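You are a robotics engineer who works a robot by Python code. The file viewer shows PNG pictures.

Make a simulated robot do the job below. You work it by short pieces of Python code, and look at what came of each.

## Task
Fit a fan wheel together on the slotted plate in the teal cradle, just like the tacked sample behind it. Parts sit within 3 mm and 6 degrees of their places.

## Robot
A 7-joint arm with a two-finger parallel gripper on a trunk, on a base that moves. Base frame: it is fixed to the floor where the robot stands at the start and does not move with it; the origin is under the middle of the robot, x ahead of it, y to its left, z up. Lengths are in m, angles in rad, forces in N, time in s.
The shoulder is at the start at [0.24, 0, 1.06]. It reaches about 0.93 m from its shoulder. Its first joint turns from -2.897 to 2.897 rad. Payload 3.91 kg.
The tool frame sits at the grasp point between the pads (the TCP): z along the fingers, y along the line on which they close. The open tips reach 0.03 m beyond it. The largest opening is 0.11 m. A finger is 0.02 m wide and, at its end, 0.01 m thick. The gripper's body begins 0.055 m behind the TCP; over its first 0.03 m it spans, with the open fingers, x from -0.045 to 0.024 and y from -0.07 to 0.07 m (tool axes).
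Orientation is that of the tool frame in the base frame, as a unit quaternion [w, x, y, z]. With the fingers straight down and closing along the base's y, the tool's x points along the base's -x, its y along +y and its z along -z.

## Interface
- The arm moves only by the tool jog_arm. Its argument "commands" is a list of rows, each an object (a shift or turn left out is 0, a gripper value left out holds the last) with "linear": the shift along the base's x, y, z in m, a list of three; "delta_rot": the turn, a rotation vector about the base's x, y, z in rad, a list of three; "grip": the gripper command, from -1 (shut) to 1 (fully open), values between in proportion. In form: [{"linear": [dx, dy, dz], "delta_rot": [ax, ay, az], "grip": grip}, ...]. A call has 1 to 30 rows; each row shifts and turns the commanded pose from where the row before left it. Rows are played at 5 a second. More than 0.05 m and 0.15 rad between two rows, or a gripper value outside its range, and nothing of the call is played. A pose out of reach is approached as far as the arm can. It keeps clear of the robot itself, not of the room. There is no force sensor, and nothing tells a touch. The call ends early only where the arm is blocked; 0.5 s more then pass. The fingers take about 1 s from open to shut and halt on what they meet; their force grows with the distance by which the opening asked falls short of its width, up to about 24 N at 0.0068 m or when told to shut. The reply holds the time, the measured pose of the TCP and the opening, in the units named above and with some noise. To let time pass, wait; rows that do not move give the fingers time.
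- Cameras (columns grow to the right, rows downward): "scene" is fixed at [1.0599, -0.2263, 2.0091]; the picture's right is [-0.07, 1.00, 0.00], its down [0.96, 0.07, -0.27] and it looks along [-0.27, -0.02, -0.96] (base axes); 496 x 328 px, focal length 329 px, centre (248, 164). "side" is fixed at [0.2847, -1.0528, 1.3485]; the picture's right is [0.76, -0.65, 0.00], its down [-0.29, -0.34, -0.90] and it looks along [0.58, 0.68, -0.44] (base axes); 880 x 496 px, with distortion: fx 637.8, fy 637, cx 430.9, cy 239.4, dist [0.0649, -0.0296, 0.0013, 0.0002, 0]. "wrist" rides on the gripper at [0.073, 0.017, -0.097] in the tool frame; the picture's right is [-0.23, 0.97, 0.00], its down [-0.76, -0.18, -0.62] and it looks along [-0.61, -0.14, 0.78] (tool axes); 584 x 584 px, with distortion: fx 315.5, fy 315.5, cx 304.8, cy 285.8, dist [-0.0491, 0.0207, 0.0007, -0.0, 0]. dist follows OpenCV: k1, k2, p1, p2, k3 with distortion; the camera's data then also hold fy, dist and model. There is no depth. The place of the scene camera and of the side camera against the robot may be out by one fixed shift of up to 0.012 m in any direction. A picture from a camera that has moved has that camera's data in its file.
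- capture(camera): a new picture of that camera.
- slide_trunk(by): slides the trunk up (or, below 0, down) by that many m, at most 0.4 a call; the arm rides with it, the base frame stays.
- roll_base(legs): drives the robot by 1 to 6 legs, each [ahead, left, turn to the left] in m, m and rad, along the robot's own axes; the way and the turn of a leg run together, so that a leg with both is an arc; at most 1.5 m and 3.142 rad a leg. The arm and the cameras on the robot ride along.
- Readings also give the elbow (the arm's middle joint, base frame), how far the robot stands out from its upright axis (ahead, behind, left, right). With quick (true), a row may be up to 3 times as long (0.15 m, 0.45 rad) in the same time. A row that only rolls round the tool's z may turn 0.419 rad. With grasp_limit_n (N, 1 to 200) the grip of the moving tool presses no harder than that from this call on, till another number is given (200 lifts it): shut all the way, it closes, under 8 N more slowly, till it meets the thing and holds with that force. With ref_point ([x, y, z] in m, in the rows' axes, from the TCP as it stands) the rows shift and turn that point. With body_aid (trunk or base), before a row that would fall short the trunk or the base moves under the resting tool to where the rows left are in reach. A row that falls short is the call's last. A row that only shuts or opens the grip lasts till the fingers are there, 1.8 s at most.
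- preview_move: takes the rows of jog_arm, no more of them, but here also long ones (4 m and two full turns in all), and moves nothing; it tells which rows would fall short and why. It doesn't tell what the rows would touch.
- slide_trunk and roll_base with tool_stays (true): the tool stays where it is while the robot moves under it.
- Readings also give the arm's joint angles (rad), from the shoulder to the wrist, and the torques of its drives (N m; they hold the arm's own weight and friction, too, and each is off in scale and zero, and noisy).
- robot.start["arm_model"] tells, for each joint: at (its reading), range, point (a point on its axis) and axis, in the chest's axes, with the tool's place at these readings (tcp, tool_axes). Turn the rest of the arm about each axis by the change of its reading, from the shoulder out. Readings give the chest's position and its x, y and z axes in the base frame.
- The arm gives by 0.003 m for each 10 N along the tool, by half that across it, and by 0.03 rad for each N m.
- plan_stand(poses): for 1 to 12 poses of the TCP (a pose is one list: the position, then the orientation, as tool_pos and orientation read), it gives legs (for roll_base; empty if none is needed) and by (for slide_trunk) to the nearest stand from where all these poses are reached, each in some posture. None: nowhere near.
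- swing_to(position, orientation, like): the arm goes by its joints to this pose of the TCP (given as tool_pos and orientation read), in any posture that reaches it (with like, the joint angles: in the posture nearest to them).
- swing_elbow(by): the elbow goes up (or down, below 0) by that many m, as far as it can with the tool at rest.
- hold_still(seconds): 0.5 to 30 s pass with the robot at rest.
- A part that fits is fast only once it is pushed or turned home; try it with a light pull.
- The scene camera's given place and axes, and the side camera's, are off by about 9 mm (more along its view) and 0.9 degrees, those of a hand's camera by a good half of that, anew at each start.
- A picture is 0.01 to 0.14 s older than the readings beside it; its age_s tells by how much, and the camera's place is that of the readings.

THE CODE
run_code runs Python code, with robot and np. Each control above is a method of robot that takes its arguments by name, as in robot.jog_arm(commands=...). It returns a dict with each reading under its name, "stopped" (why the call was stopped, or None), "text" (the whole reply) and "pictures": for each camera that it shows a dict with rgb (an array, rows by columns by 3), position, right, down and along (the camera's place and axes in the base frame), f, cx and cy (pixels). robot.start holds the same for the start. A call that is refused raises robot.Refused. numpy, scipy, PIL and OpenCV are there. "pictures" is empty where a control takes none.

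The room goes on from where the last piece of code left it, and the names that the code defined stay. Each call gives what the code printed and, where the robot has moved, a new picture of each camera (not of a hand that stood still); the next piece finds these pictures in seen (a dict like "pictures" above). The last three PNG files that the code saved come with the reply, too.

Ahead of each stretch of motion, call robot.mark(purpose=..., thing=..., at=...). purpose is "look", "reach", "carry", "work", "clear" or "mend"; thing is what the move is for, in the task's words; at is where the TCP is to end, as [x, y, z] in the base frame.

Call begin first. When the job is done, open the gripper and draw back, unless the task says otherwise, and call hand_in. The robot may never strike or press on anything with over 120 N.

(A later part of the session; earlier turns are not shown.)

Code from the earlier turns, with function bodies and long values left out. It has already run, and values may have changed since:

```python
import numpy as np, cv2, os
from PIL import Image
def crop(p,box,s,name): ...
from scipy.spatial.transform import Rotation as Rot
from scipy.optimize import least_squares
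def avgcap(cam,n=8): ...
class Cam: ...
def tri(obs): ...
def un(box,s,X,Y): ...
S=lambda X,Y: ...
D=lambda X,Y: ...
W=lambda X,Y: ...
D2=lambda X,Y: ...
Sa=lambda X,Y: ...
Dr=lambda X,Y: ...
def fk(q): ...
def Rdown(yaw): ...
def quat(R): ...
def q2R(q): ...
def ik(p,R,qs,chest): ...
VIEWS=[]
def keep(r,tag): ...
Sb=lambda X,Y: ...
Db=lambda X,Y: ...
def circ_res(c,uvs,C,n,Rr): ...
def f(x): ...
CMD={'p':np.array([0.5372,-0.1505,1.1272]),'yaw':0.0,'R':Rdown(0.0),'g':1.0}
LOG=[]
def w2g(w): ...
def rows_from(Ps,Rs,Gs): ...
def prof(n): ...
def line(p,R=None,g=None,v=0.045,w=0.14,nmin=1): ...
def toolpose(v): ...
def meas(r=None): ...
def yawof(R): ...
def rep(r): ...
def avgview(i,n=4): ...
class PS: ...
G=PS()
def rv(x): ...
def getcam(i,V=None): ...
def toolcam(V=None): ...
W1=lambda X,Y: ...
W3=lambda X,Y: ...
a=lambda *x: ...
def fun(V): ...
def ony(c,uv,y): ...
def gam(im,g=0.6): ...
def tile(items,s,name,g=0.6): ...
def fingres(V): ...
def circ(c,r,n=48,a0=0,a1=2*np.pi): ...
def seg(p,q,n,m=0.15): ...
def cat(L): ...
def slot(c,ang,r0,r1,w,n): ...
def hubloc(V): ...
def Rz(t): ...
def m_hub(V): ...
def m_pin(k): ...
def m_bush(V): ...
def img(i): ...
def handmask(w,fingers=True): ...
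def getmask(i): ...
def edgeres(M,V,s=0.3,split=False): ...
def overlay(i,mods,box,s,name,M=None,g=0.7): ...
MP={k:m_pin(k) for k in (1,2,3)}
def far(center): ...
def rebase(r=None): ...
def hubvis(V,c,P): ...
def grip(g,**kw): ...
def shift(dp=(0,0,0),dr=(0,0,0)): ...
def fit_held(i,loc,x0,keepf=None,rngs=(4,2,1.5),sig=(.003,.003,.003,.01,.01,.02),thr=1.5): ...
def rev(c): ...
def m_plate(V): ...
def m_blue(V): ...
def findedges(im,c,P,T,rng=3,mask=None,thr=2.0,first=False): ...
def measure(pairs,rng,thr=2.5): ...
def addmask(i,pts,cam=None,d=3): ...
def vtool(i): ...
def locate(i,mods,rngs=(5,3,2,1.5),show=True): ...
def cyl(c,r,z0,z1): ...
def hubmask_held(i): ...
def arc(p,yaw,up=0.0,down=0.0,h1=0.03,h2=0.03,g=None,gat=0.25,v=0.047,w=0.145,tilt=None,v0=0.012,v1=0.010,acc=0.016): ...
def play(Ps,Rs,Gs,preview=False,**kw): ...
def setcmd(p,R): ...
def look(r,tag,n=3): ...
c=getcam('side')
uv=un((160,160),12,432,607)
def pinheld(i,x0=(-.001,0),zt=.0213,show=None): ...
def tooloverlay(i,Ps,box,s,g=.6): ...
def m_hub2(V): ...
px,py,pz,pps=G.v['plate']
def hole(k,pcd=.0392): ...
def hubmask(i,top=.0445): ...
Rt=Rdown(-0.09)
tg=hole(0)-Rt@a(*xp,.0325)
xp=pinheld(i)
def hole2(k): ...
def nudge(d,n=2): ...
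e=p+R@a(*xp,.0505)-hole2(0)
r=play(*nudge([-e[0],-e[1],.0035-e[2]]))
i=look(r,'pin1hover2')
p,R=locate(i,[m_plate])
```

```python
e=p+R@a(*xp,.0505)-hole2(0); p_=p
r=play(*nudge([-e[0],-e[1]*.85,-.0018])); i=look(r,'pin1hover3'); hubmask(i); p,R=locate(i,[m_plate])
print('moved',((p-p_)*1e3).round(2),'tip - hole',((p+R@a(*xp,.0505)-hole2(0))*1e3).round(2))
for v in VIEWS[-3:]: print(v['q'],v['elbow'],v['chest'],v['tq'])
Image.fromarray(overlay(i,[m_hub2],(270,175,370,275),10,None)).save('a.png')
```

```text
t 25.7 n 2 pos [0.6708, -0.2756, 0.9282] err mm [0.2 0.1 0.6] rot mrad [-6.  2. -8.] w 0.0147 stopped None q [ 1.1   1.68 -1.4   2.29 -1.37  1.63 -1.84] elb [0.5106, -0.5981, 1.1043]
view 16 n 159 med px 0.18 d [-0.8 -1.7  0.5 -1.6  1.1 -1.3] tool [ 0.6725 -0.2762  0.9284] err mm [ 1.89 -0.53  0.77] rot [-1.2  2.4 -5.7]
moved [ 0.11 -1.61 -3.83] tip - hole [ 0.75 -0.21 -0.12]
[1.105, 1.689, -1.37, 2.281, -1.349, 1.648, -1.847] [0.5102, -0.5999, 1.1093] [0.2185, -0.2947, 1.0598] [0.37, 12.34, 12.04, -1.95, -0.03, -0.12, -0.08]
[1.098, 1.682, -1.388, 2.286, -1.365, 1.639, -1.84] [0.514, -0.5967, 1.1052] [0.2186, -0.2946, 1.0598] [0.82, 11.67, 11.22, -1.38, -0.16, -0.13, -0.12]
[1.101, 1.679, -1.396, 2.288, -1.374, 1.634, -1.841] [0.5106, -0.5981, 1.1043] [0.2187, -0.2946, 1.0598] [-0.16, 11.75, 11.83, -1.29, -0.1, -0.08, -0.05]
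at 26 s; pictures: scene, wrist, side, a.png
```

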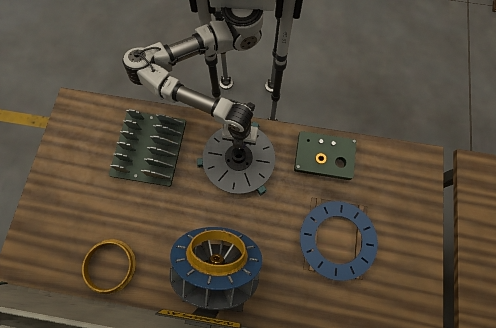

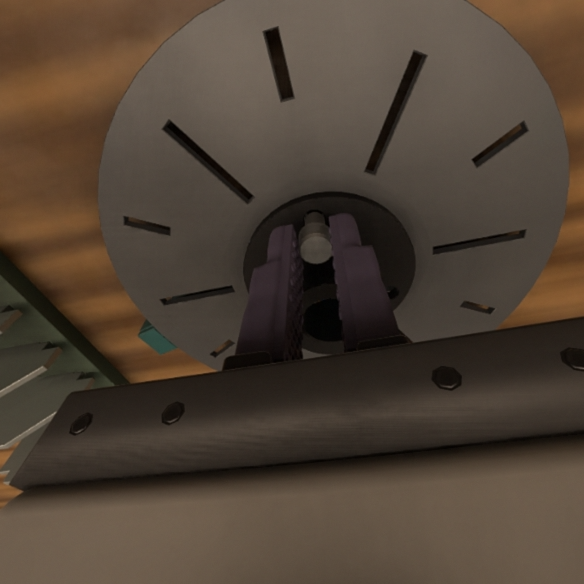

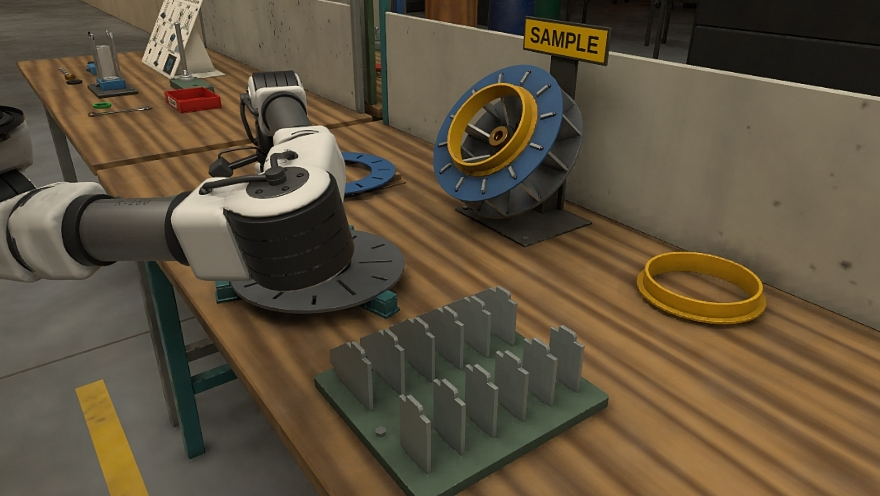

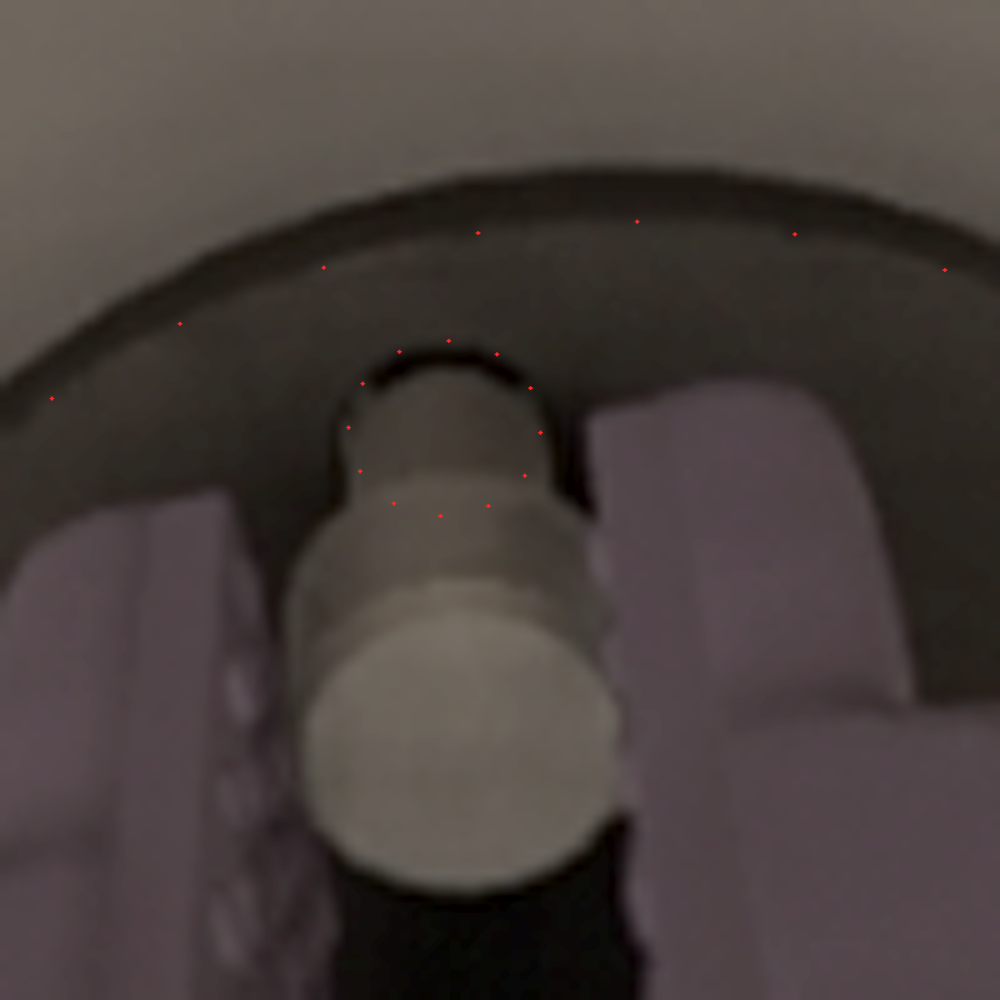

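```python
for k in (14,15,16):
    v=VIEWS[k]; t,Rq,_=fk(np.array(v['q'])); print(k,((t+v['chest']-vtool(k)[0])*1e3).round(2))
e=p+R@a(*xp,.0505)-hole2(0); p_=p; A=CMD['p'].copy(); d=a(-e[0]*.8,-e[1],0)
dz=(hole(0)[2]+.0325-.0008)-p[2]
Ps=[A+d+a(0,0,z) for z in (-.002,-.005,-.010,dz*.85,dz)]
r=play(Ps,[CMD['R']]*5,[-1]*5); i=look(r,'pin1in'); hubmask(i); p,R=locate(i,[m_plate])
print('moved',((p-p_)*1e3).round(2),'head - hole',((p+R@a(*xp,.0325)-hole2(0))*1e3).round(2),pinheld(i),r['joint torques'])
Image.fromarray(overlay(i,[m_hub2],(270,175,370,275),10,None)).save('a.png')
```

```text
14 [-0.03  0.01  0.27]
15 [-0.14 -0.1  -1.04]
16 [ 0.27  0.55 -0.36]
t 26.9 n 5 pos [0.6726, -0.2762, 0.9115] err mm [ 2.6 -0.7  2.5] rot mrad [-8.  2. -8.] w 0.0147 stopped None q [ 1.1   1.66 -1.44  2.3  -1.42  1.62 -1.84] elb [0.5137, -0.5985, 1.0987]
view 17 n 140 med px 0.18 d [ 0.2 -0.2 -0.1 -0.6  3.1 -0.5] tool [ 0.6722 -0.2757  0.9119] err mm [ 2.27 -0.24  2.95] rot [-5.2  2.9 -5.7]
moved [ -0.23   0.5  -16.5 ] head - hole [0.55 0.18 1.38] [-0.0012  0.0001] [-0.16, 10.0, 8.68, -0.51, 0.05, -0.54, -0.06]
at 27 s; pictures: scene, wrist, side, a.png
```

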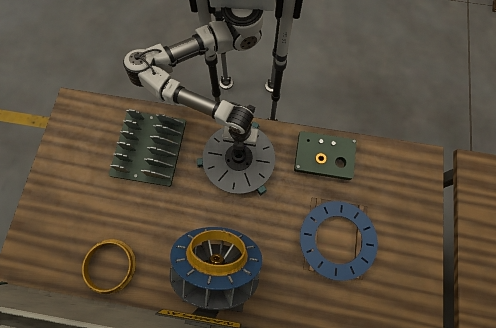

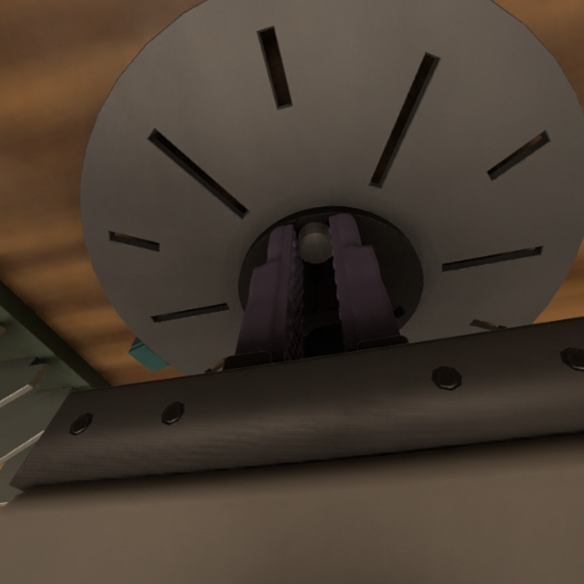

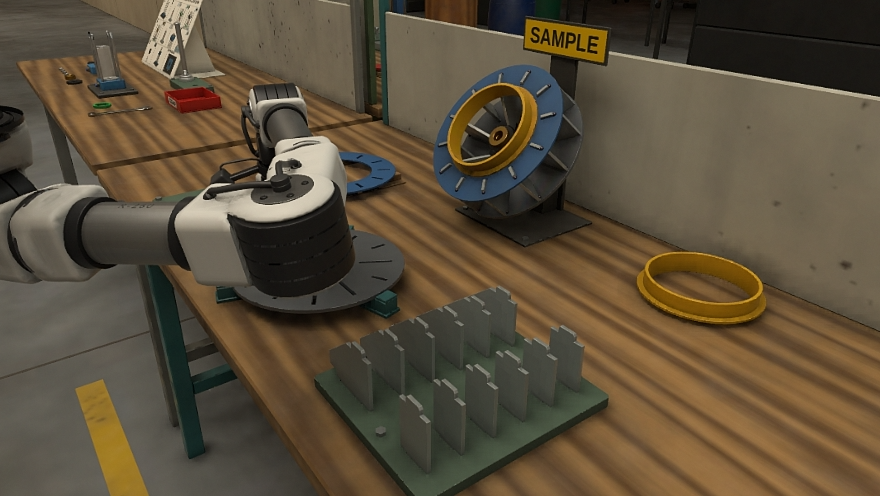

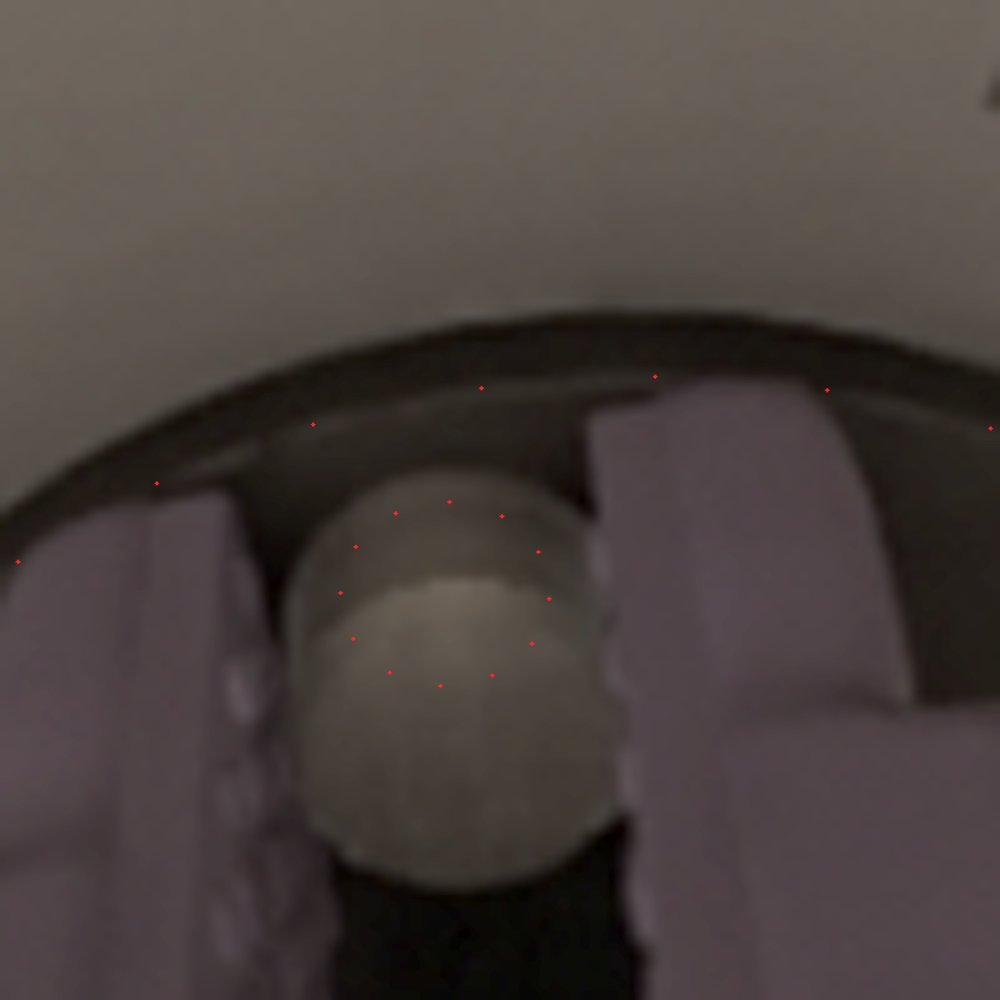

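```python
robot.mark(purpose='work',thing='first pin',at=[0.672,-0.276,0.910])
p_=p
r=play(*line(CMD['p']+[0,0,-.003],nmin=2)); i=look(r,'pin1press'); hubmask(i); p,R=locate(i,[m_plate])
print('moved',((p-p_)*1e3).round(2),'head - hole',((p+R@a(*xp,.0325)-hole2(0))*1e3).round(2),pinheld(i),r['joint torques'])
```

```text
t 27.5 n 2 pos [0.6724, -0.2762, 0.9115] err mm [ 2.4 -0.7  5.5] rot mrad [-4. -2. -8.] w 0.0147 stopped None q [ 1.1   1.66 -1.44  2.3  -1.42  1.61 -1.83] elb [0.5123, -0.599, 1.0976]
view 18 n 139 med px 0.18 d [-0.5 -0.7  0.1 -1.3  4.5  1.8] tool [ 0.6722 -0.2757  0.9115] err mm [ 2.18 -0.23  5.52] rot [-4.1 -0.9 -5.8]
moved [-0.09  0.01 -0.42] head - hole [0.59 0.23 0.96] [-0.0013  0.0002] [-1.04, 9.09, 4.68, 0.24, 0.3, -0.52, 0.0]
at 28 s; pictures: scene, wrist, side
```

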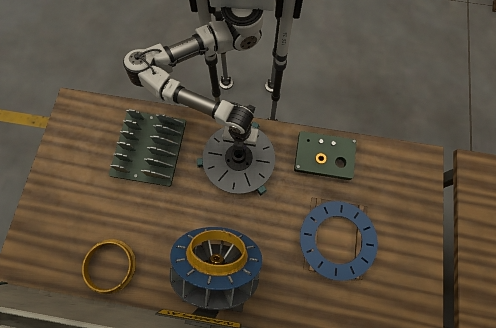

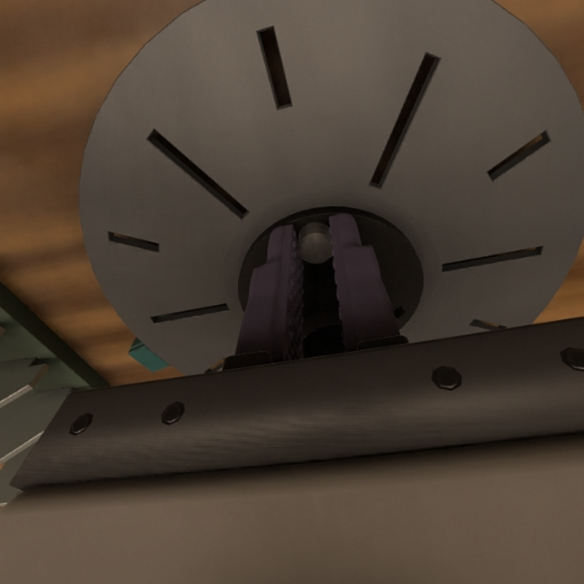

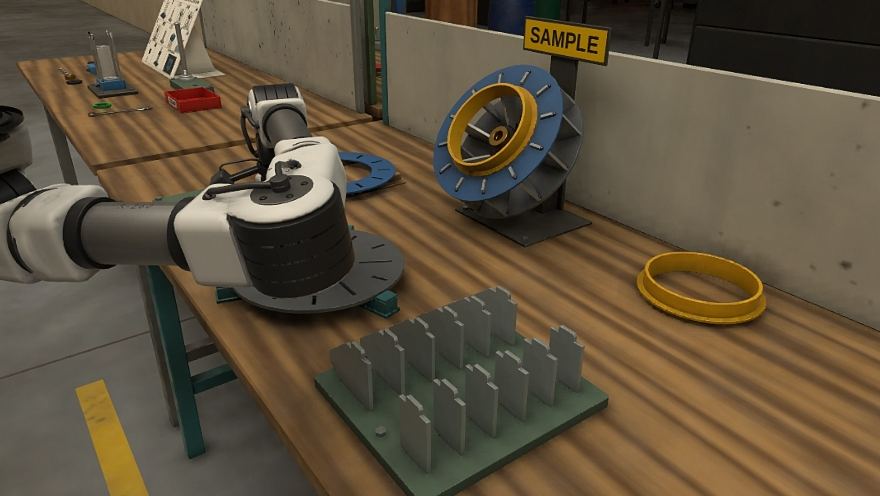

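```python
def rows_from(Ps,Rs,Gs):
    rows=[];p=CMD['p'];R=CMD['R']
    for a_,b,g in zip(Ps,Rs,Gs):
        d=np.round(a_-p,7); w=np.round(Rot.from_matrix(b@R.T).as_rotvec(),7); row={'grip':float(g)}
        if np.abs(d).max()>0: row['linear']=[float(v) for v in d]
        if np.abs(w).max()>0: row['delta_rot']=[float(v) for v in w]
        rows.append(row); p=a_;R=b
    return rows
def release(thing,relief,w):
    A=CMD['p']+[0,0,relief]
    robot.mark(purpose='clear',thing=thing,at=[float(v) for v in A])
    return play([A,A],[CMD['R']]*2,[CMD['g'],w2g(w)])
shift((.0013,-.0006,.002),(-.002,.0023,-.005))
release('first pin',.0035,.028)
x,y=G.v['pin2']; yaw2=G.v['plate'][3]+2*np.pi/3-2*np.pi
robot.mark(purpose='reach',thing='second pin',at=[x,y,0.9055])
r=play(*arc([x,y,0.930],yaw2,up=0.04,down=0.01,h1=0.02,h2=0.04)); i=look(r,'abovepin2')
hubmask(i)
p,R=locate(i,[m_bush,m_plate,m_blue,MP[2],MP[3]])
overlay(i,[m_bush,m_plate,m_blue,MP[2],MP[3]],(0,0,584,400),2.6,'a.png')
```

```text
t 28.2 n 2 pos [0.6709, -0.2734, 0.9097] err mm [-0.4  2.7 -1.8] rot mrad [-6.  0. -1.] w 0.0285 stopped None q [ 1.1   1.66 -1.44  2.3  -1.42  1.61 -1.83] elb [0.5146, -0.5944, 1.0973]
t 30.7 n 10 pos [0.6319, 0.0171, 0.9282] err mm [ 0.4  2.9 -1.8] rot mrad [ 3.  1. -1.] w 0.0285 stopped None q [ 0.24  1.88 -1.57  2.   -1.29  1.44 -0.26] elb [0.659, -0.3422, 1.1739]
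view 19 n 68 med px 0.17 d [-1.2 -0.1 -0.8 -0.2  1.  -0.8] tool [0.6321 0.0164 0.9275] err mm [ 0.6   2.21 -2.52] rot [ 5.6 -1.5  0.2]
at 31 s; pictures: scene, wrist, side, a.png
```

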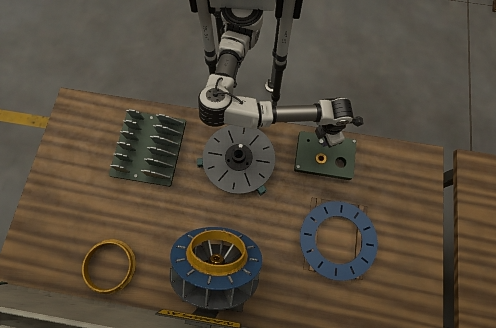

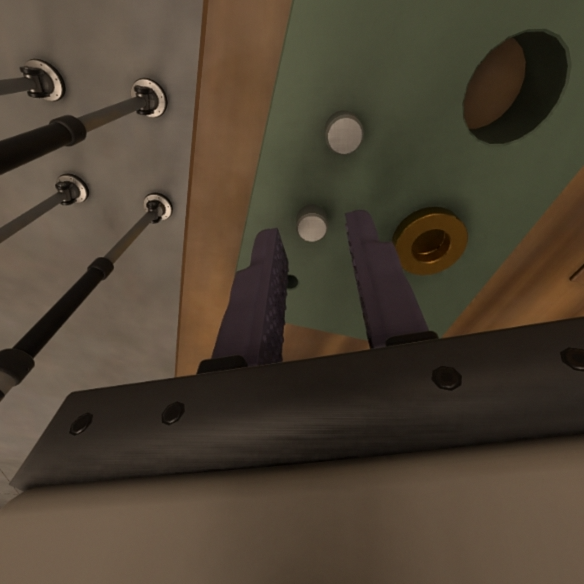

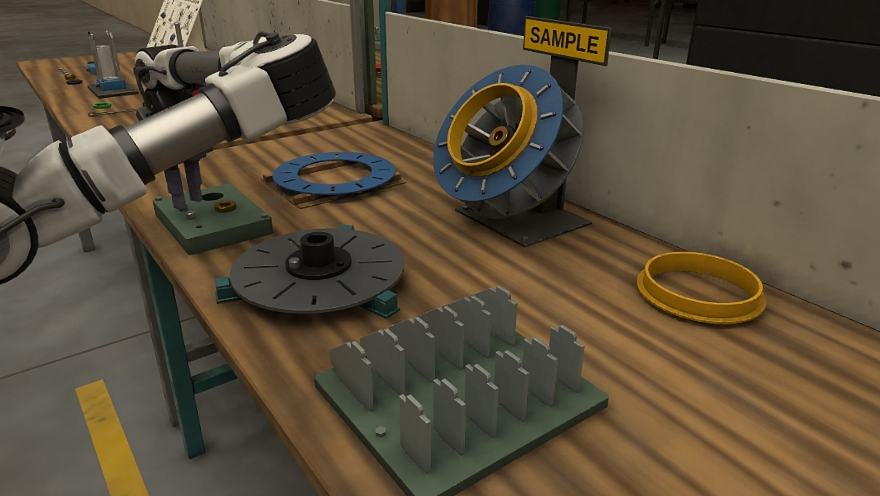

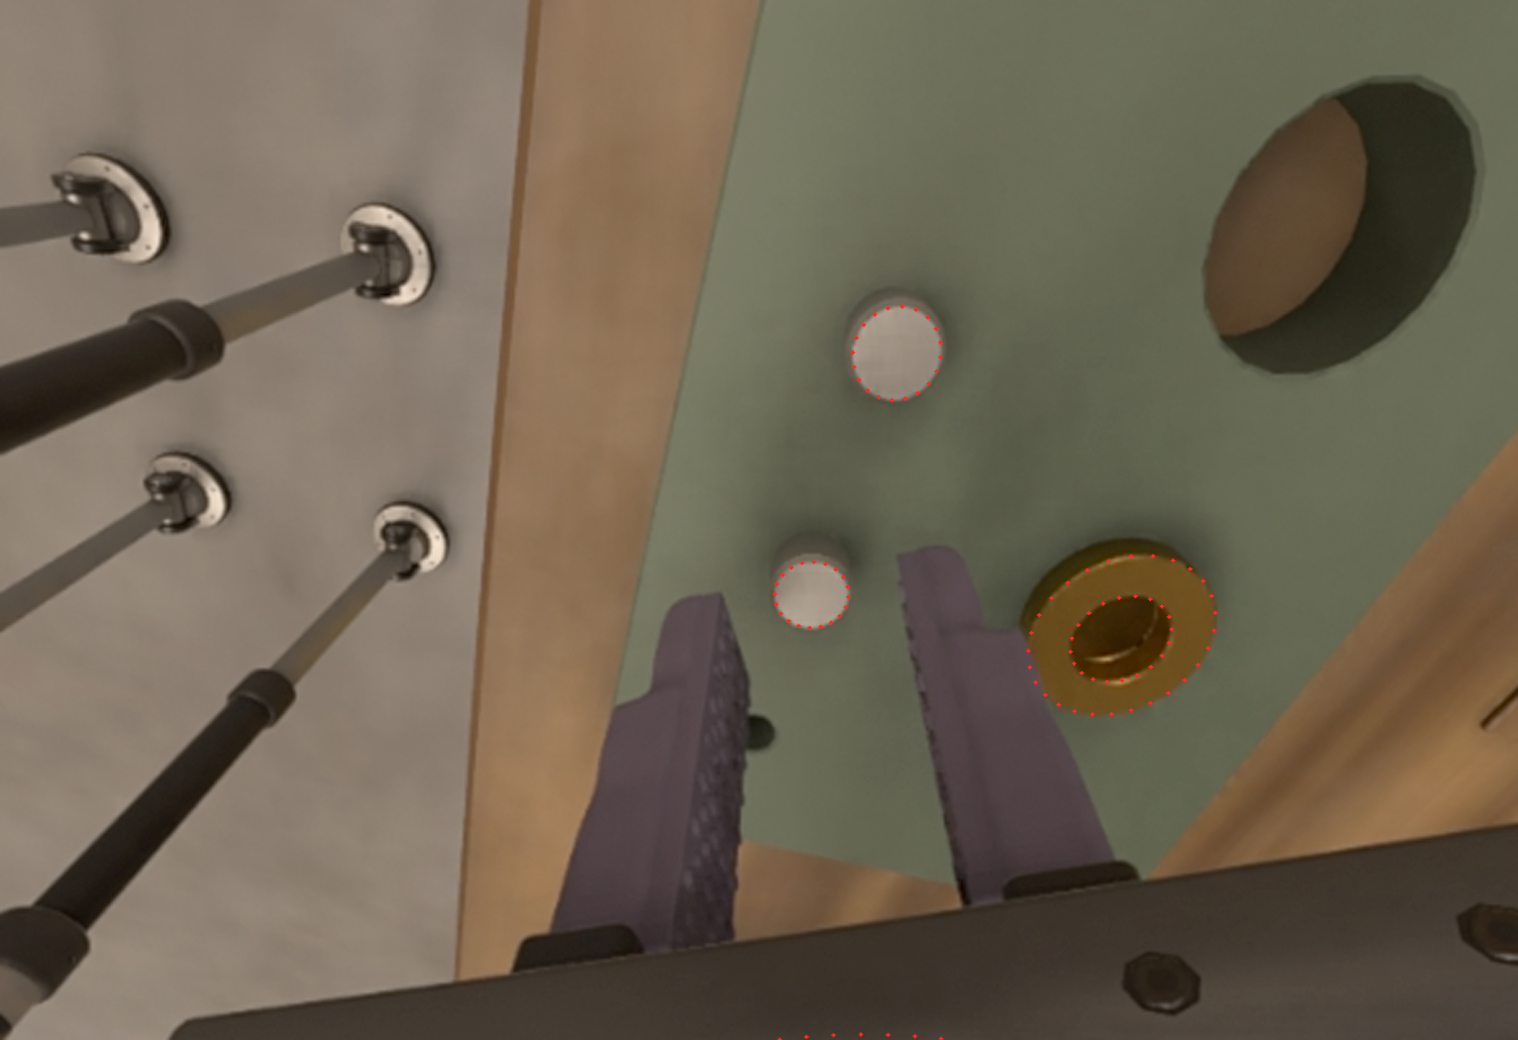

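```python
shift((-.0003,.00084,-.00145),(.0012,-.0008,.0019))
ERR=[]
def note_err(i,tag=''):
    p,R=vtool(i); ERR.append((i,tag,p-CMD['p'],Rot.from_matrix(R@CMD['R'].T).as_rotvec(),CMD['p'].copy(),VIEWS[i]['q'],LOG[-1][2]['time_s'])); return p-CMD['p']
e=note_err(19,'long')
x,y=G.v['pin2']
r=play(*line(a(x,y,0.9058)-0.5*e,Rdown(yaw2),v=0.012)); i=look(r,'atpin2')
p,R=locate(i,[m_bush,MP[2],MP[3]]); note_err(i,'down')
q=R.T@(a(x,y,G.v['pindim'][0])-p); print('pin in tool',(q*1e3).round(2))
if abs(q[0])<.003 and abs(q[1])<.003 and .019<q[2]<.0235:
    r=grip(-1); i=look(r,'pin2grip'); p,R=locate(i,[m_bush,MP[3]]); zt=(R.T@(a(x,y,G.v['pindim'][0])-p))[2]; xp=pinheld(i,q[:2],zt); print(xp,zt)
    Image.fromarray(tooloverlay(i,np.r_[circ(a(*xp,zt),.00705,24)[0],circ(a(*xp,zt+.012),.008,24)[0]],(285,200,345,275),12)).save('a.png')
```

```text
t 31.4 n 2 pos [0.6307, 0.0147, 0.9037] err mm [-0.3  1.2 -2.6] rot mrad [ 4.  2. -1.] w 0.0285 stopped None q [ 0.24  1.86 -1.62  2.02 -1.33  1.4  -0.25] elb [0.6625, -0.3435, 1.1566]
view 20 n 72 med px 0.18 d [-2.5  0.6  1.1 -1.8  0.8 -1.5] tool [0.6304 0.0147 0.905 ] err mm [-0.64  1.18 -1.37] rot [ 5.4 -0.3  0.9]
pin in tool [-1.    0.73 20.47]
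grip t 32.2 w 0.0142 pos [0.6308, 0.0147, 0.9037] None
view 21 n 67 med px 0.28 d [-2.7  0.5 -0.2  0.8  2.2  0.3] tool [0.6304 0.0145 0.9049] err mm [-0.62  1.06 -1.41] rot [2.2 1.1 1.9]
[-0.0012  0.    ] 0.020438064309977636
at 32 s; pictures: scene, wrist, side, a.png
```

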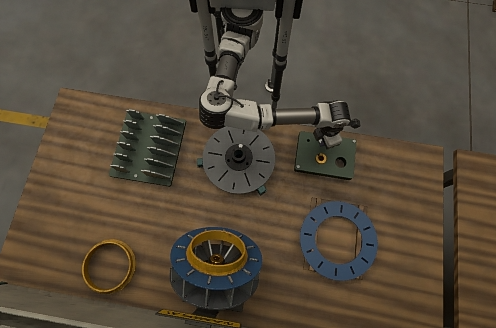

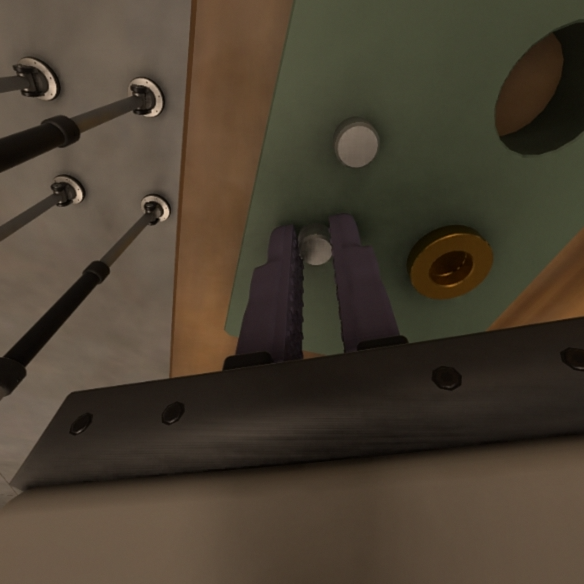

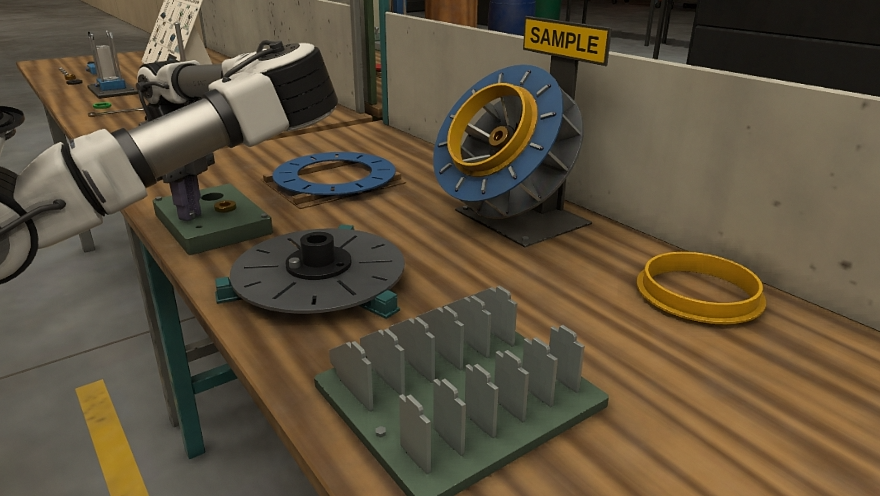

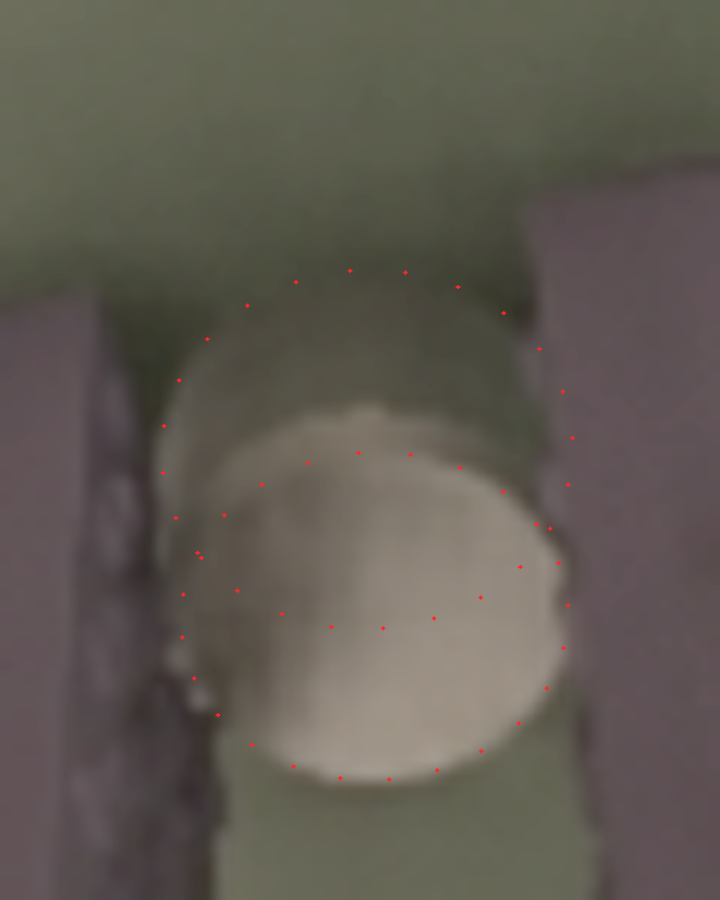

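```python
Rt=Rdown(yaw2); tg=hole2(1)-Rt@a(*xp,zt+.012)
robot.mark(purpose='carry',thing='second pin',at=tg.tolist())
r=play(*arc(tg+[0,0,.025],yaw2,up=0.03,down=0.036,h1=0.05,h2=0.025,v1=0.004,acc=0.010)); i=look(r,'pin2hover'); hubmask(i); p,R=locate(i,[m_plate]); note_err(i,'long')
xp=pinheld(i,xp,zt); print(xp,'tip - hole',((p+R@a(*xp,zt+.030)-hole2(1))*1e3).round(2))
overlay(i,[m_plate,m_hub2],(100,20,500,380),3,'a.png')
```

```text
t 35.3 n 13 pos [0.7286, -0.3117, 0.9354] err mm [ 0.8  2.5 -0.1] rot mrad [0. 0. 2.] w 0.0142 stopped None q [ 1.12  1.74 -1.44  2.1  -1.36  1.59 -1.  ] elb [0.5066, -0.5976, 1.1248]
view 22 n 112 med px 0.21 d [-2.1 -0.5 -0.9 -2.1  2.8 -2.4] tool [ 0.7285 -0.3121  0.934 ] err mm [ 0.75  2.02 -1.42] rot [-0.5  0.7  2.1]
[-0.0012 -0.0002] tip - hole [0.5  1.92 5.58]
at 35 s; pictures: scene, wrist, side, a.png
```

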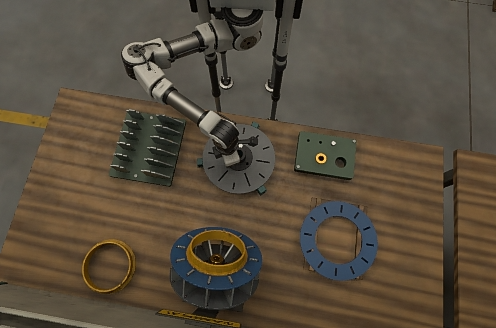

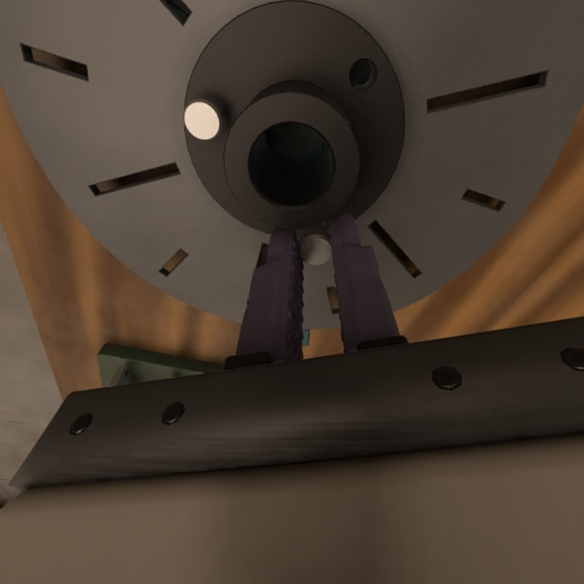

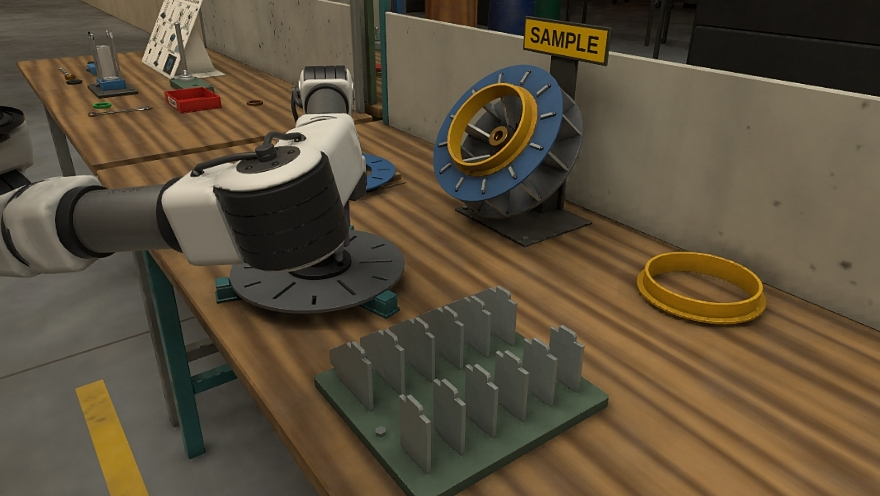

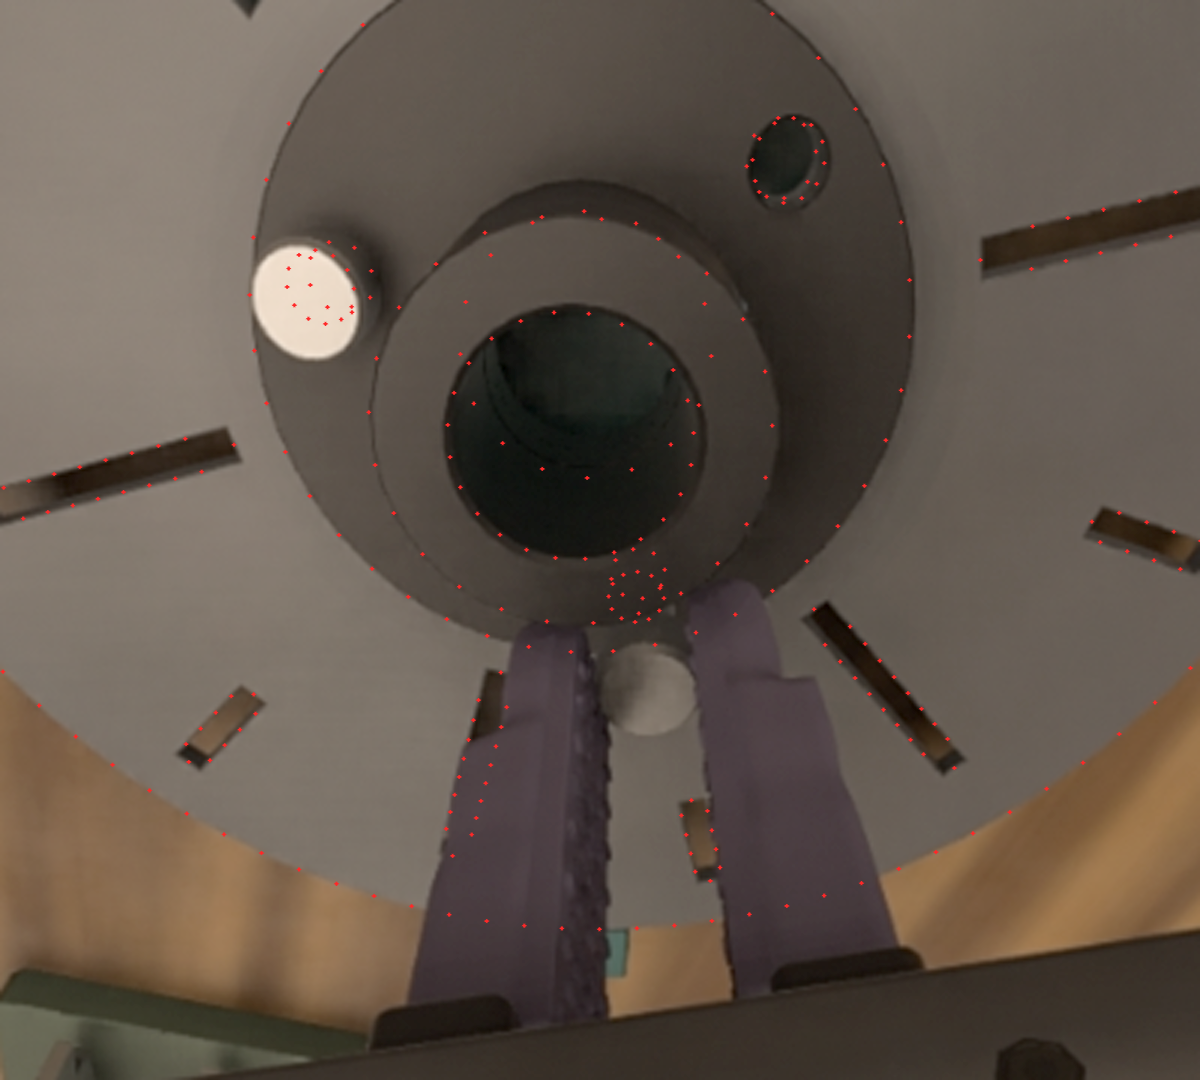

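```python
def fithub2(i):
    m=VIEWS[i].pop('mask'); 
    def vis(V,c,P):
        return hubvis({**V,'hub':V['hub2']},c,P)
    keepz=G.v['hub2'][2]; G.pr['hub2']=(G.v['hub2'].copy(),a(.0005,.0005,.0001,.01))
    for rng in (2.5,1.5): M=measure([(i,m_hub2,vis)],rng,thr=1.5); G.solve(['hub2'],lambda V:edgeres(M,V),fs=1.5)
    VIEWS[i]['mask']=m; print('hub2 - plate',((G.v['hub2']-G.v['plate'])*1e3).round(2))
fithub2(i)
e=p+R@a(*xp,zt+.030)-hole2(1); p_=p
r=play(*nudge([-e[0]*.6,-e[1]*.75,.0025-e[2]],3)); i=look(r,'pin2hover2'); hubmask(i); p,R=locate(i,[m_plate]); note_err(i,'nudge')
print('moved',((p-p_)*1e3).round(2),'tip - hole',((p+R@a(*xp,zt+.030)-hole2(1))*1e3).round(2))
```

```text
hub2 - plate [0.05 0.08 8.33 4.11]
t 36.2 n 3 pos [0.7286, -0.3143, 0.9312] err mm [ 0.9  1.2 -1.3] rot mrad [-2.  1.  2.] w 0.0142 stopped None q [ 1.12  1.74 -1.45  2.1  -1.37  1.59 -1.01] elb [0.5067, -0.5985, 1.1211]
view 23 n 113 med px 0.24 d [-1.9  0.6 -1.2 -0.8  3.4 -0.3] tool [ 0.7287 -0.3144  0.9317] err mm [ 1.04  1.01 -0.89] rot [-0.4  0.5  2.8]
moved [ 0.19 -2.32 -2.38] tip - hole [ 0.37 -0.57  3.04]
at 36 s; pictures: scene, wrist, side
```

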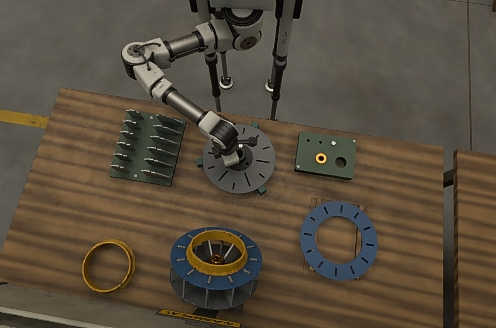

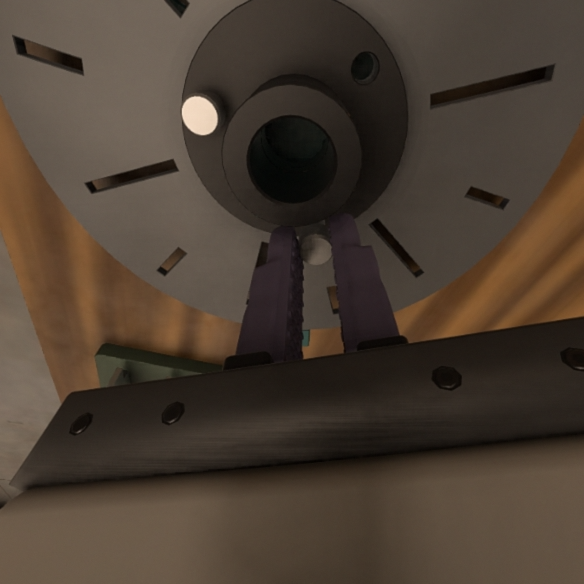

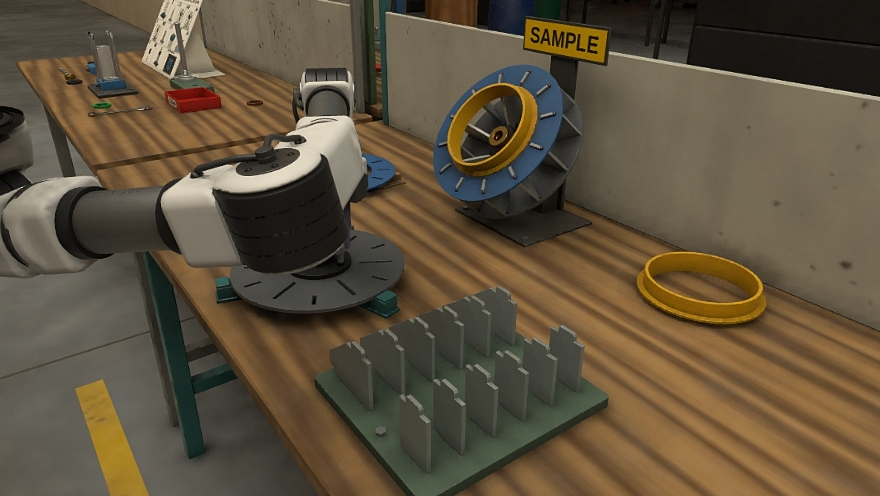

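```python
def insert(d,dz,steps=(.002,.0045,.008),press=.002):
    A=CMD['p'].copy(); zs=[-s for s in steps if s<-dz-.002]; z=zs[-1] if zs else 0
    n=max(1,int(np.ceil((z-dz)/.007))); zs+=list(np.linspace(z,dz,n+1)[1:]); zs.append(dz-press)
    return [A+a(d[0],d[1],z) for z in zs],[CMD['R']]*len(zs),[CMD['g']]*len(zs)
e=p+R@a(*xp,zt+.030)-hole2(1); p_=p
r=play(*insert(-.7*e,(hole(1)[2]+zt+.012)-p[2])); i=look(r,'pin2in'); hubmask(i); p,R=locate(i,[m_plate])
print('moved',((p-p_)*1e3).round(2),'head - hole',((p+R@a(*xp,zt+.012)-hole2(1))*1e3).round(2),pinheld(i,xp,zt),r['joint torques'])
```

```text
t 37.6 n 6 pos [0.7273, -0.3155, 0.9105] err mm [-0.1 -0.4  1.2] rot mrad [ 0.  0. -1.] w 0.0142 stopped None q [ 1.12  1.71 -1.49  2.12 -1.41  1.56 -1.  ] elb [0.5036, -0.601, 1.1117]
view 24 n 100 med px 0.24 d [-1.8 -1.  -0.7  0.1  3.  -0.6] tool [ 0.7278 -0.3147  0.91  ] err mm [0.32 0.36 0.68] rot [1.  0.4 2.2]
moved [ -0.97  -0.25 -21.63] head - hole [-0.6  -0.77 -0.6 ] [-0.0012  0.0001] [-0.13, 11.87, 10.01, -0.69, -0.14, -0.09, -0.03]
at 38 s; pictures: scene, wrist, side
```

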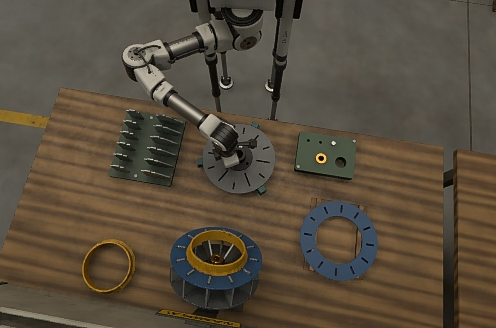

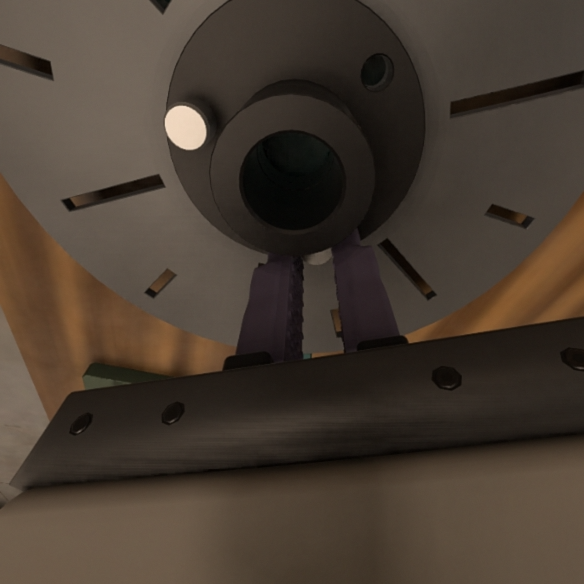

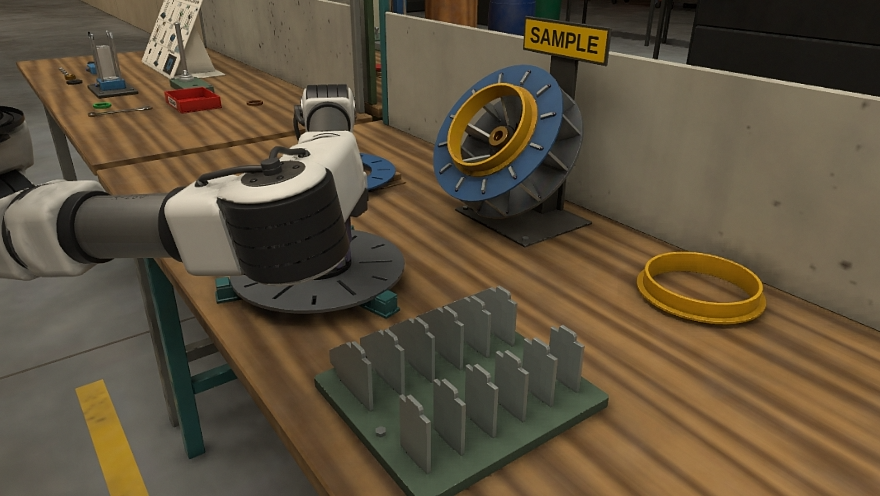

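```python
release('second pin',.001,.028)
x,y=G.v['pin3']; yaw3=G.v['plate'][3]+np.pi/3-2*np.pi
robot.mark(purpose='reach',thing='third pin',at=[x,y,0.9055])
r=play(*arc([x,y,0.930],yaw3,up=0.048,down=0.01,h1=0.025,h2=0.04)); i=look(r,'abovepin3')
hubmask(i)
p,R=locate(i,[m_bush,m_plate,MP[3]]); e=note_err(i,'long')
overlay(i,[m_bush,m_plate,MP[3]],(0,0,584,400),2.6,'a.png')
```

```text
t 38.5 n 2 pos [0.7251, -0.3132, 0.9088] err mm [-2.3  1.9 -1.5] rot mrad [ 0.  0. -1.] w 0.0282 stopped None q [ 1.12  1.71 -1.5   2.13 -1.41  1.56 -1.  ] elb [0.5044, -0.6013, 1.1107]
t 42.2 n 12 pos [0.6371, 0.062, 0.9293] err mm [ 1.5  2.9 -0.7] rot mrad [ 5. -2. -1.] w 0.0282 stopped None q [ 0.11  1.87 -1.6   1.87 -1.29  1.46  0.79] elb [0.6633, -0.2964, 1.1625]
view 25 n 68 med px 0.17 d [-2.9  0.7  1.  -0.2  0.3 -1.2] tool [0.6361 0.0619 0.9292] err mm [ 0.5   2.84 -0.77] rot [ 2.5 -3.9 -1.4]
at 42 s; pictures: scene, wrist, side, a.png
```

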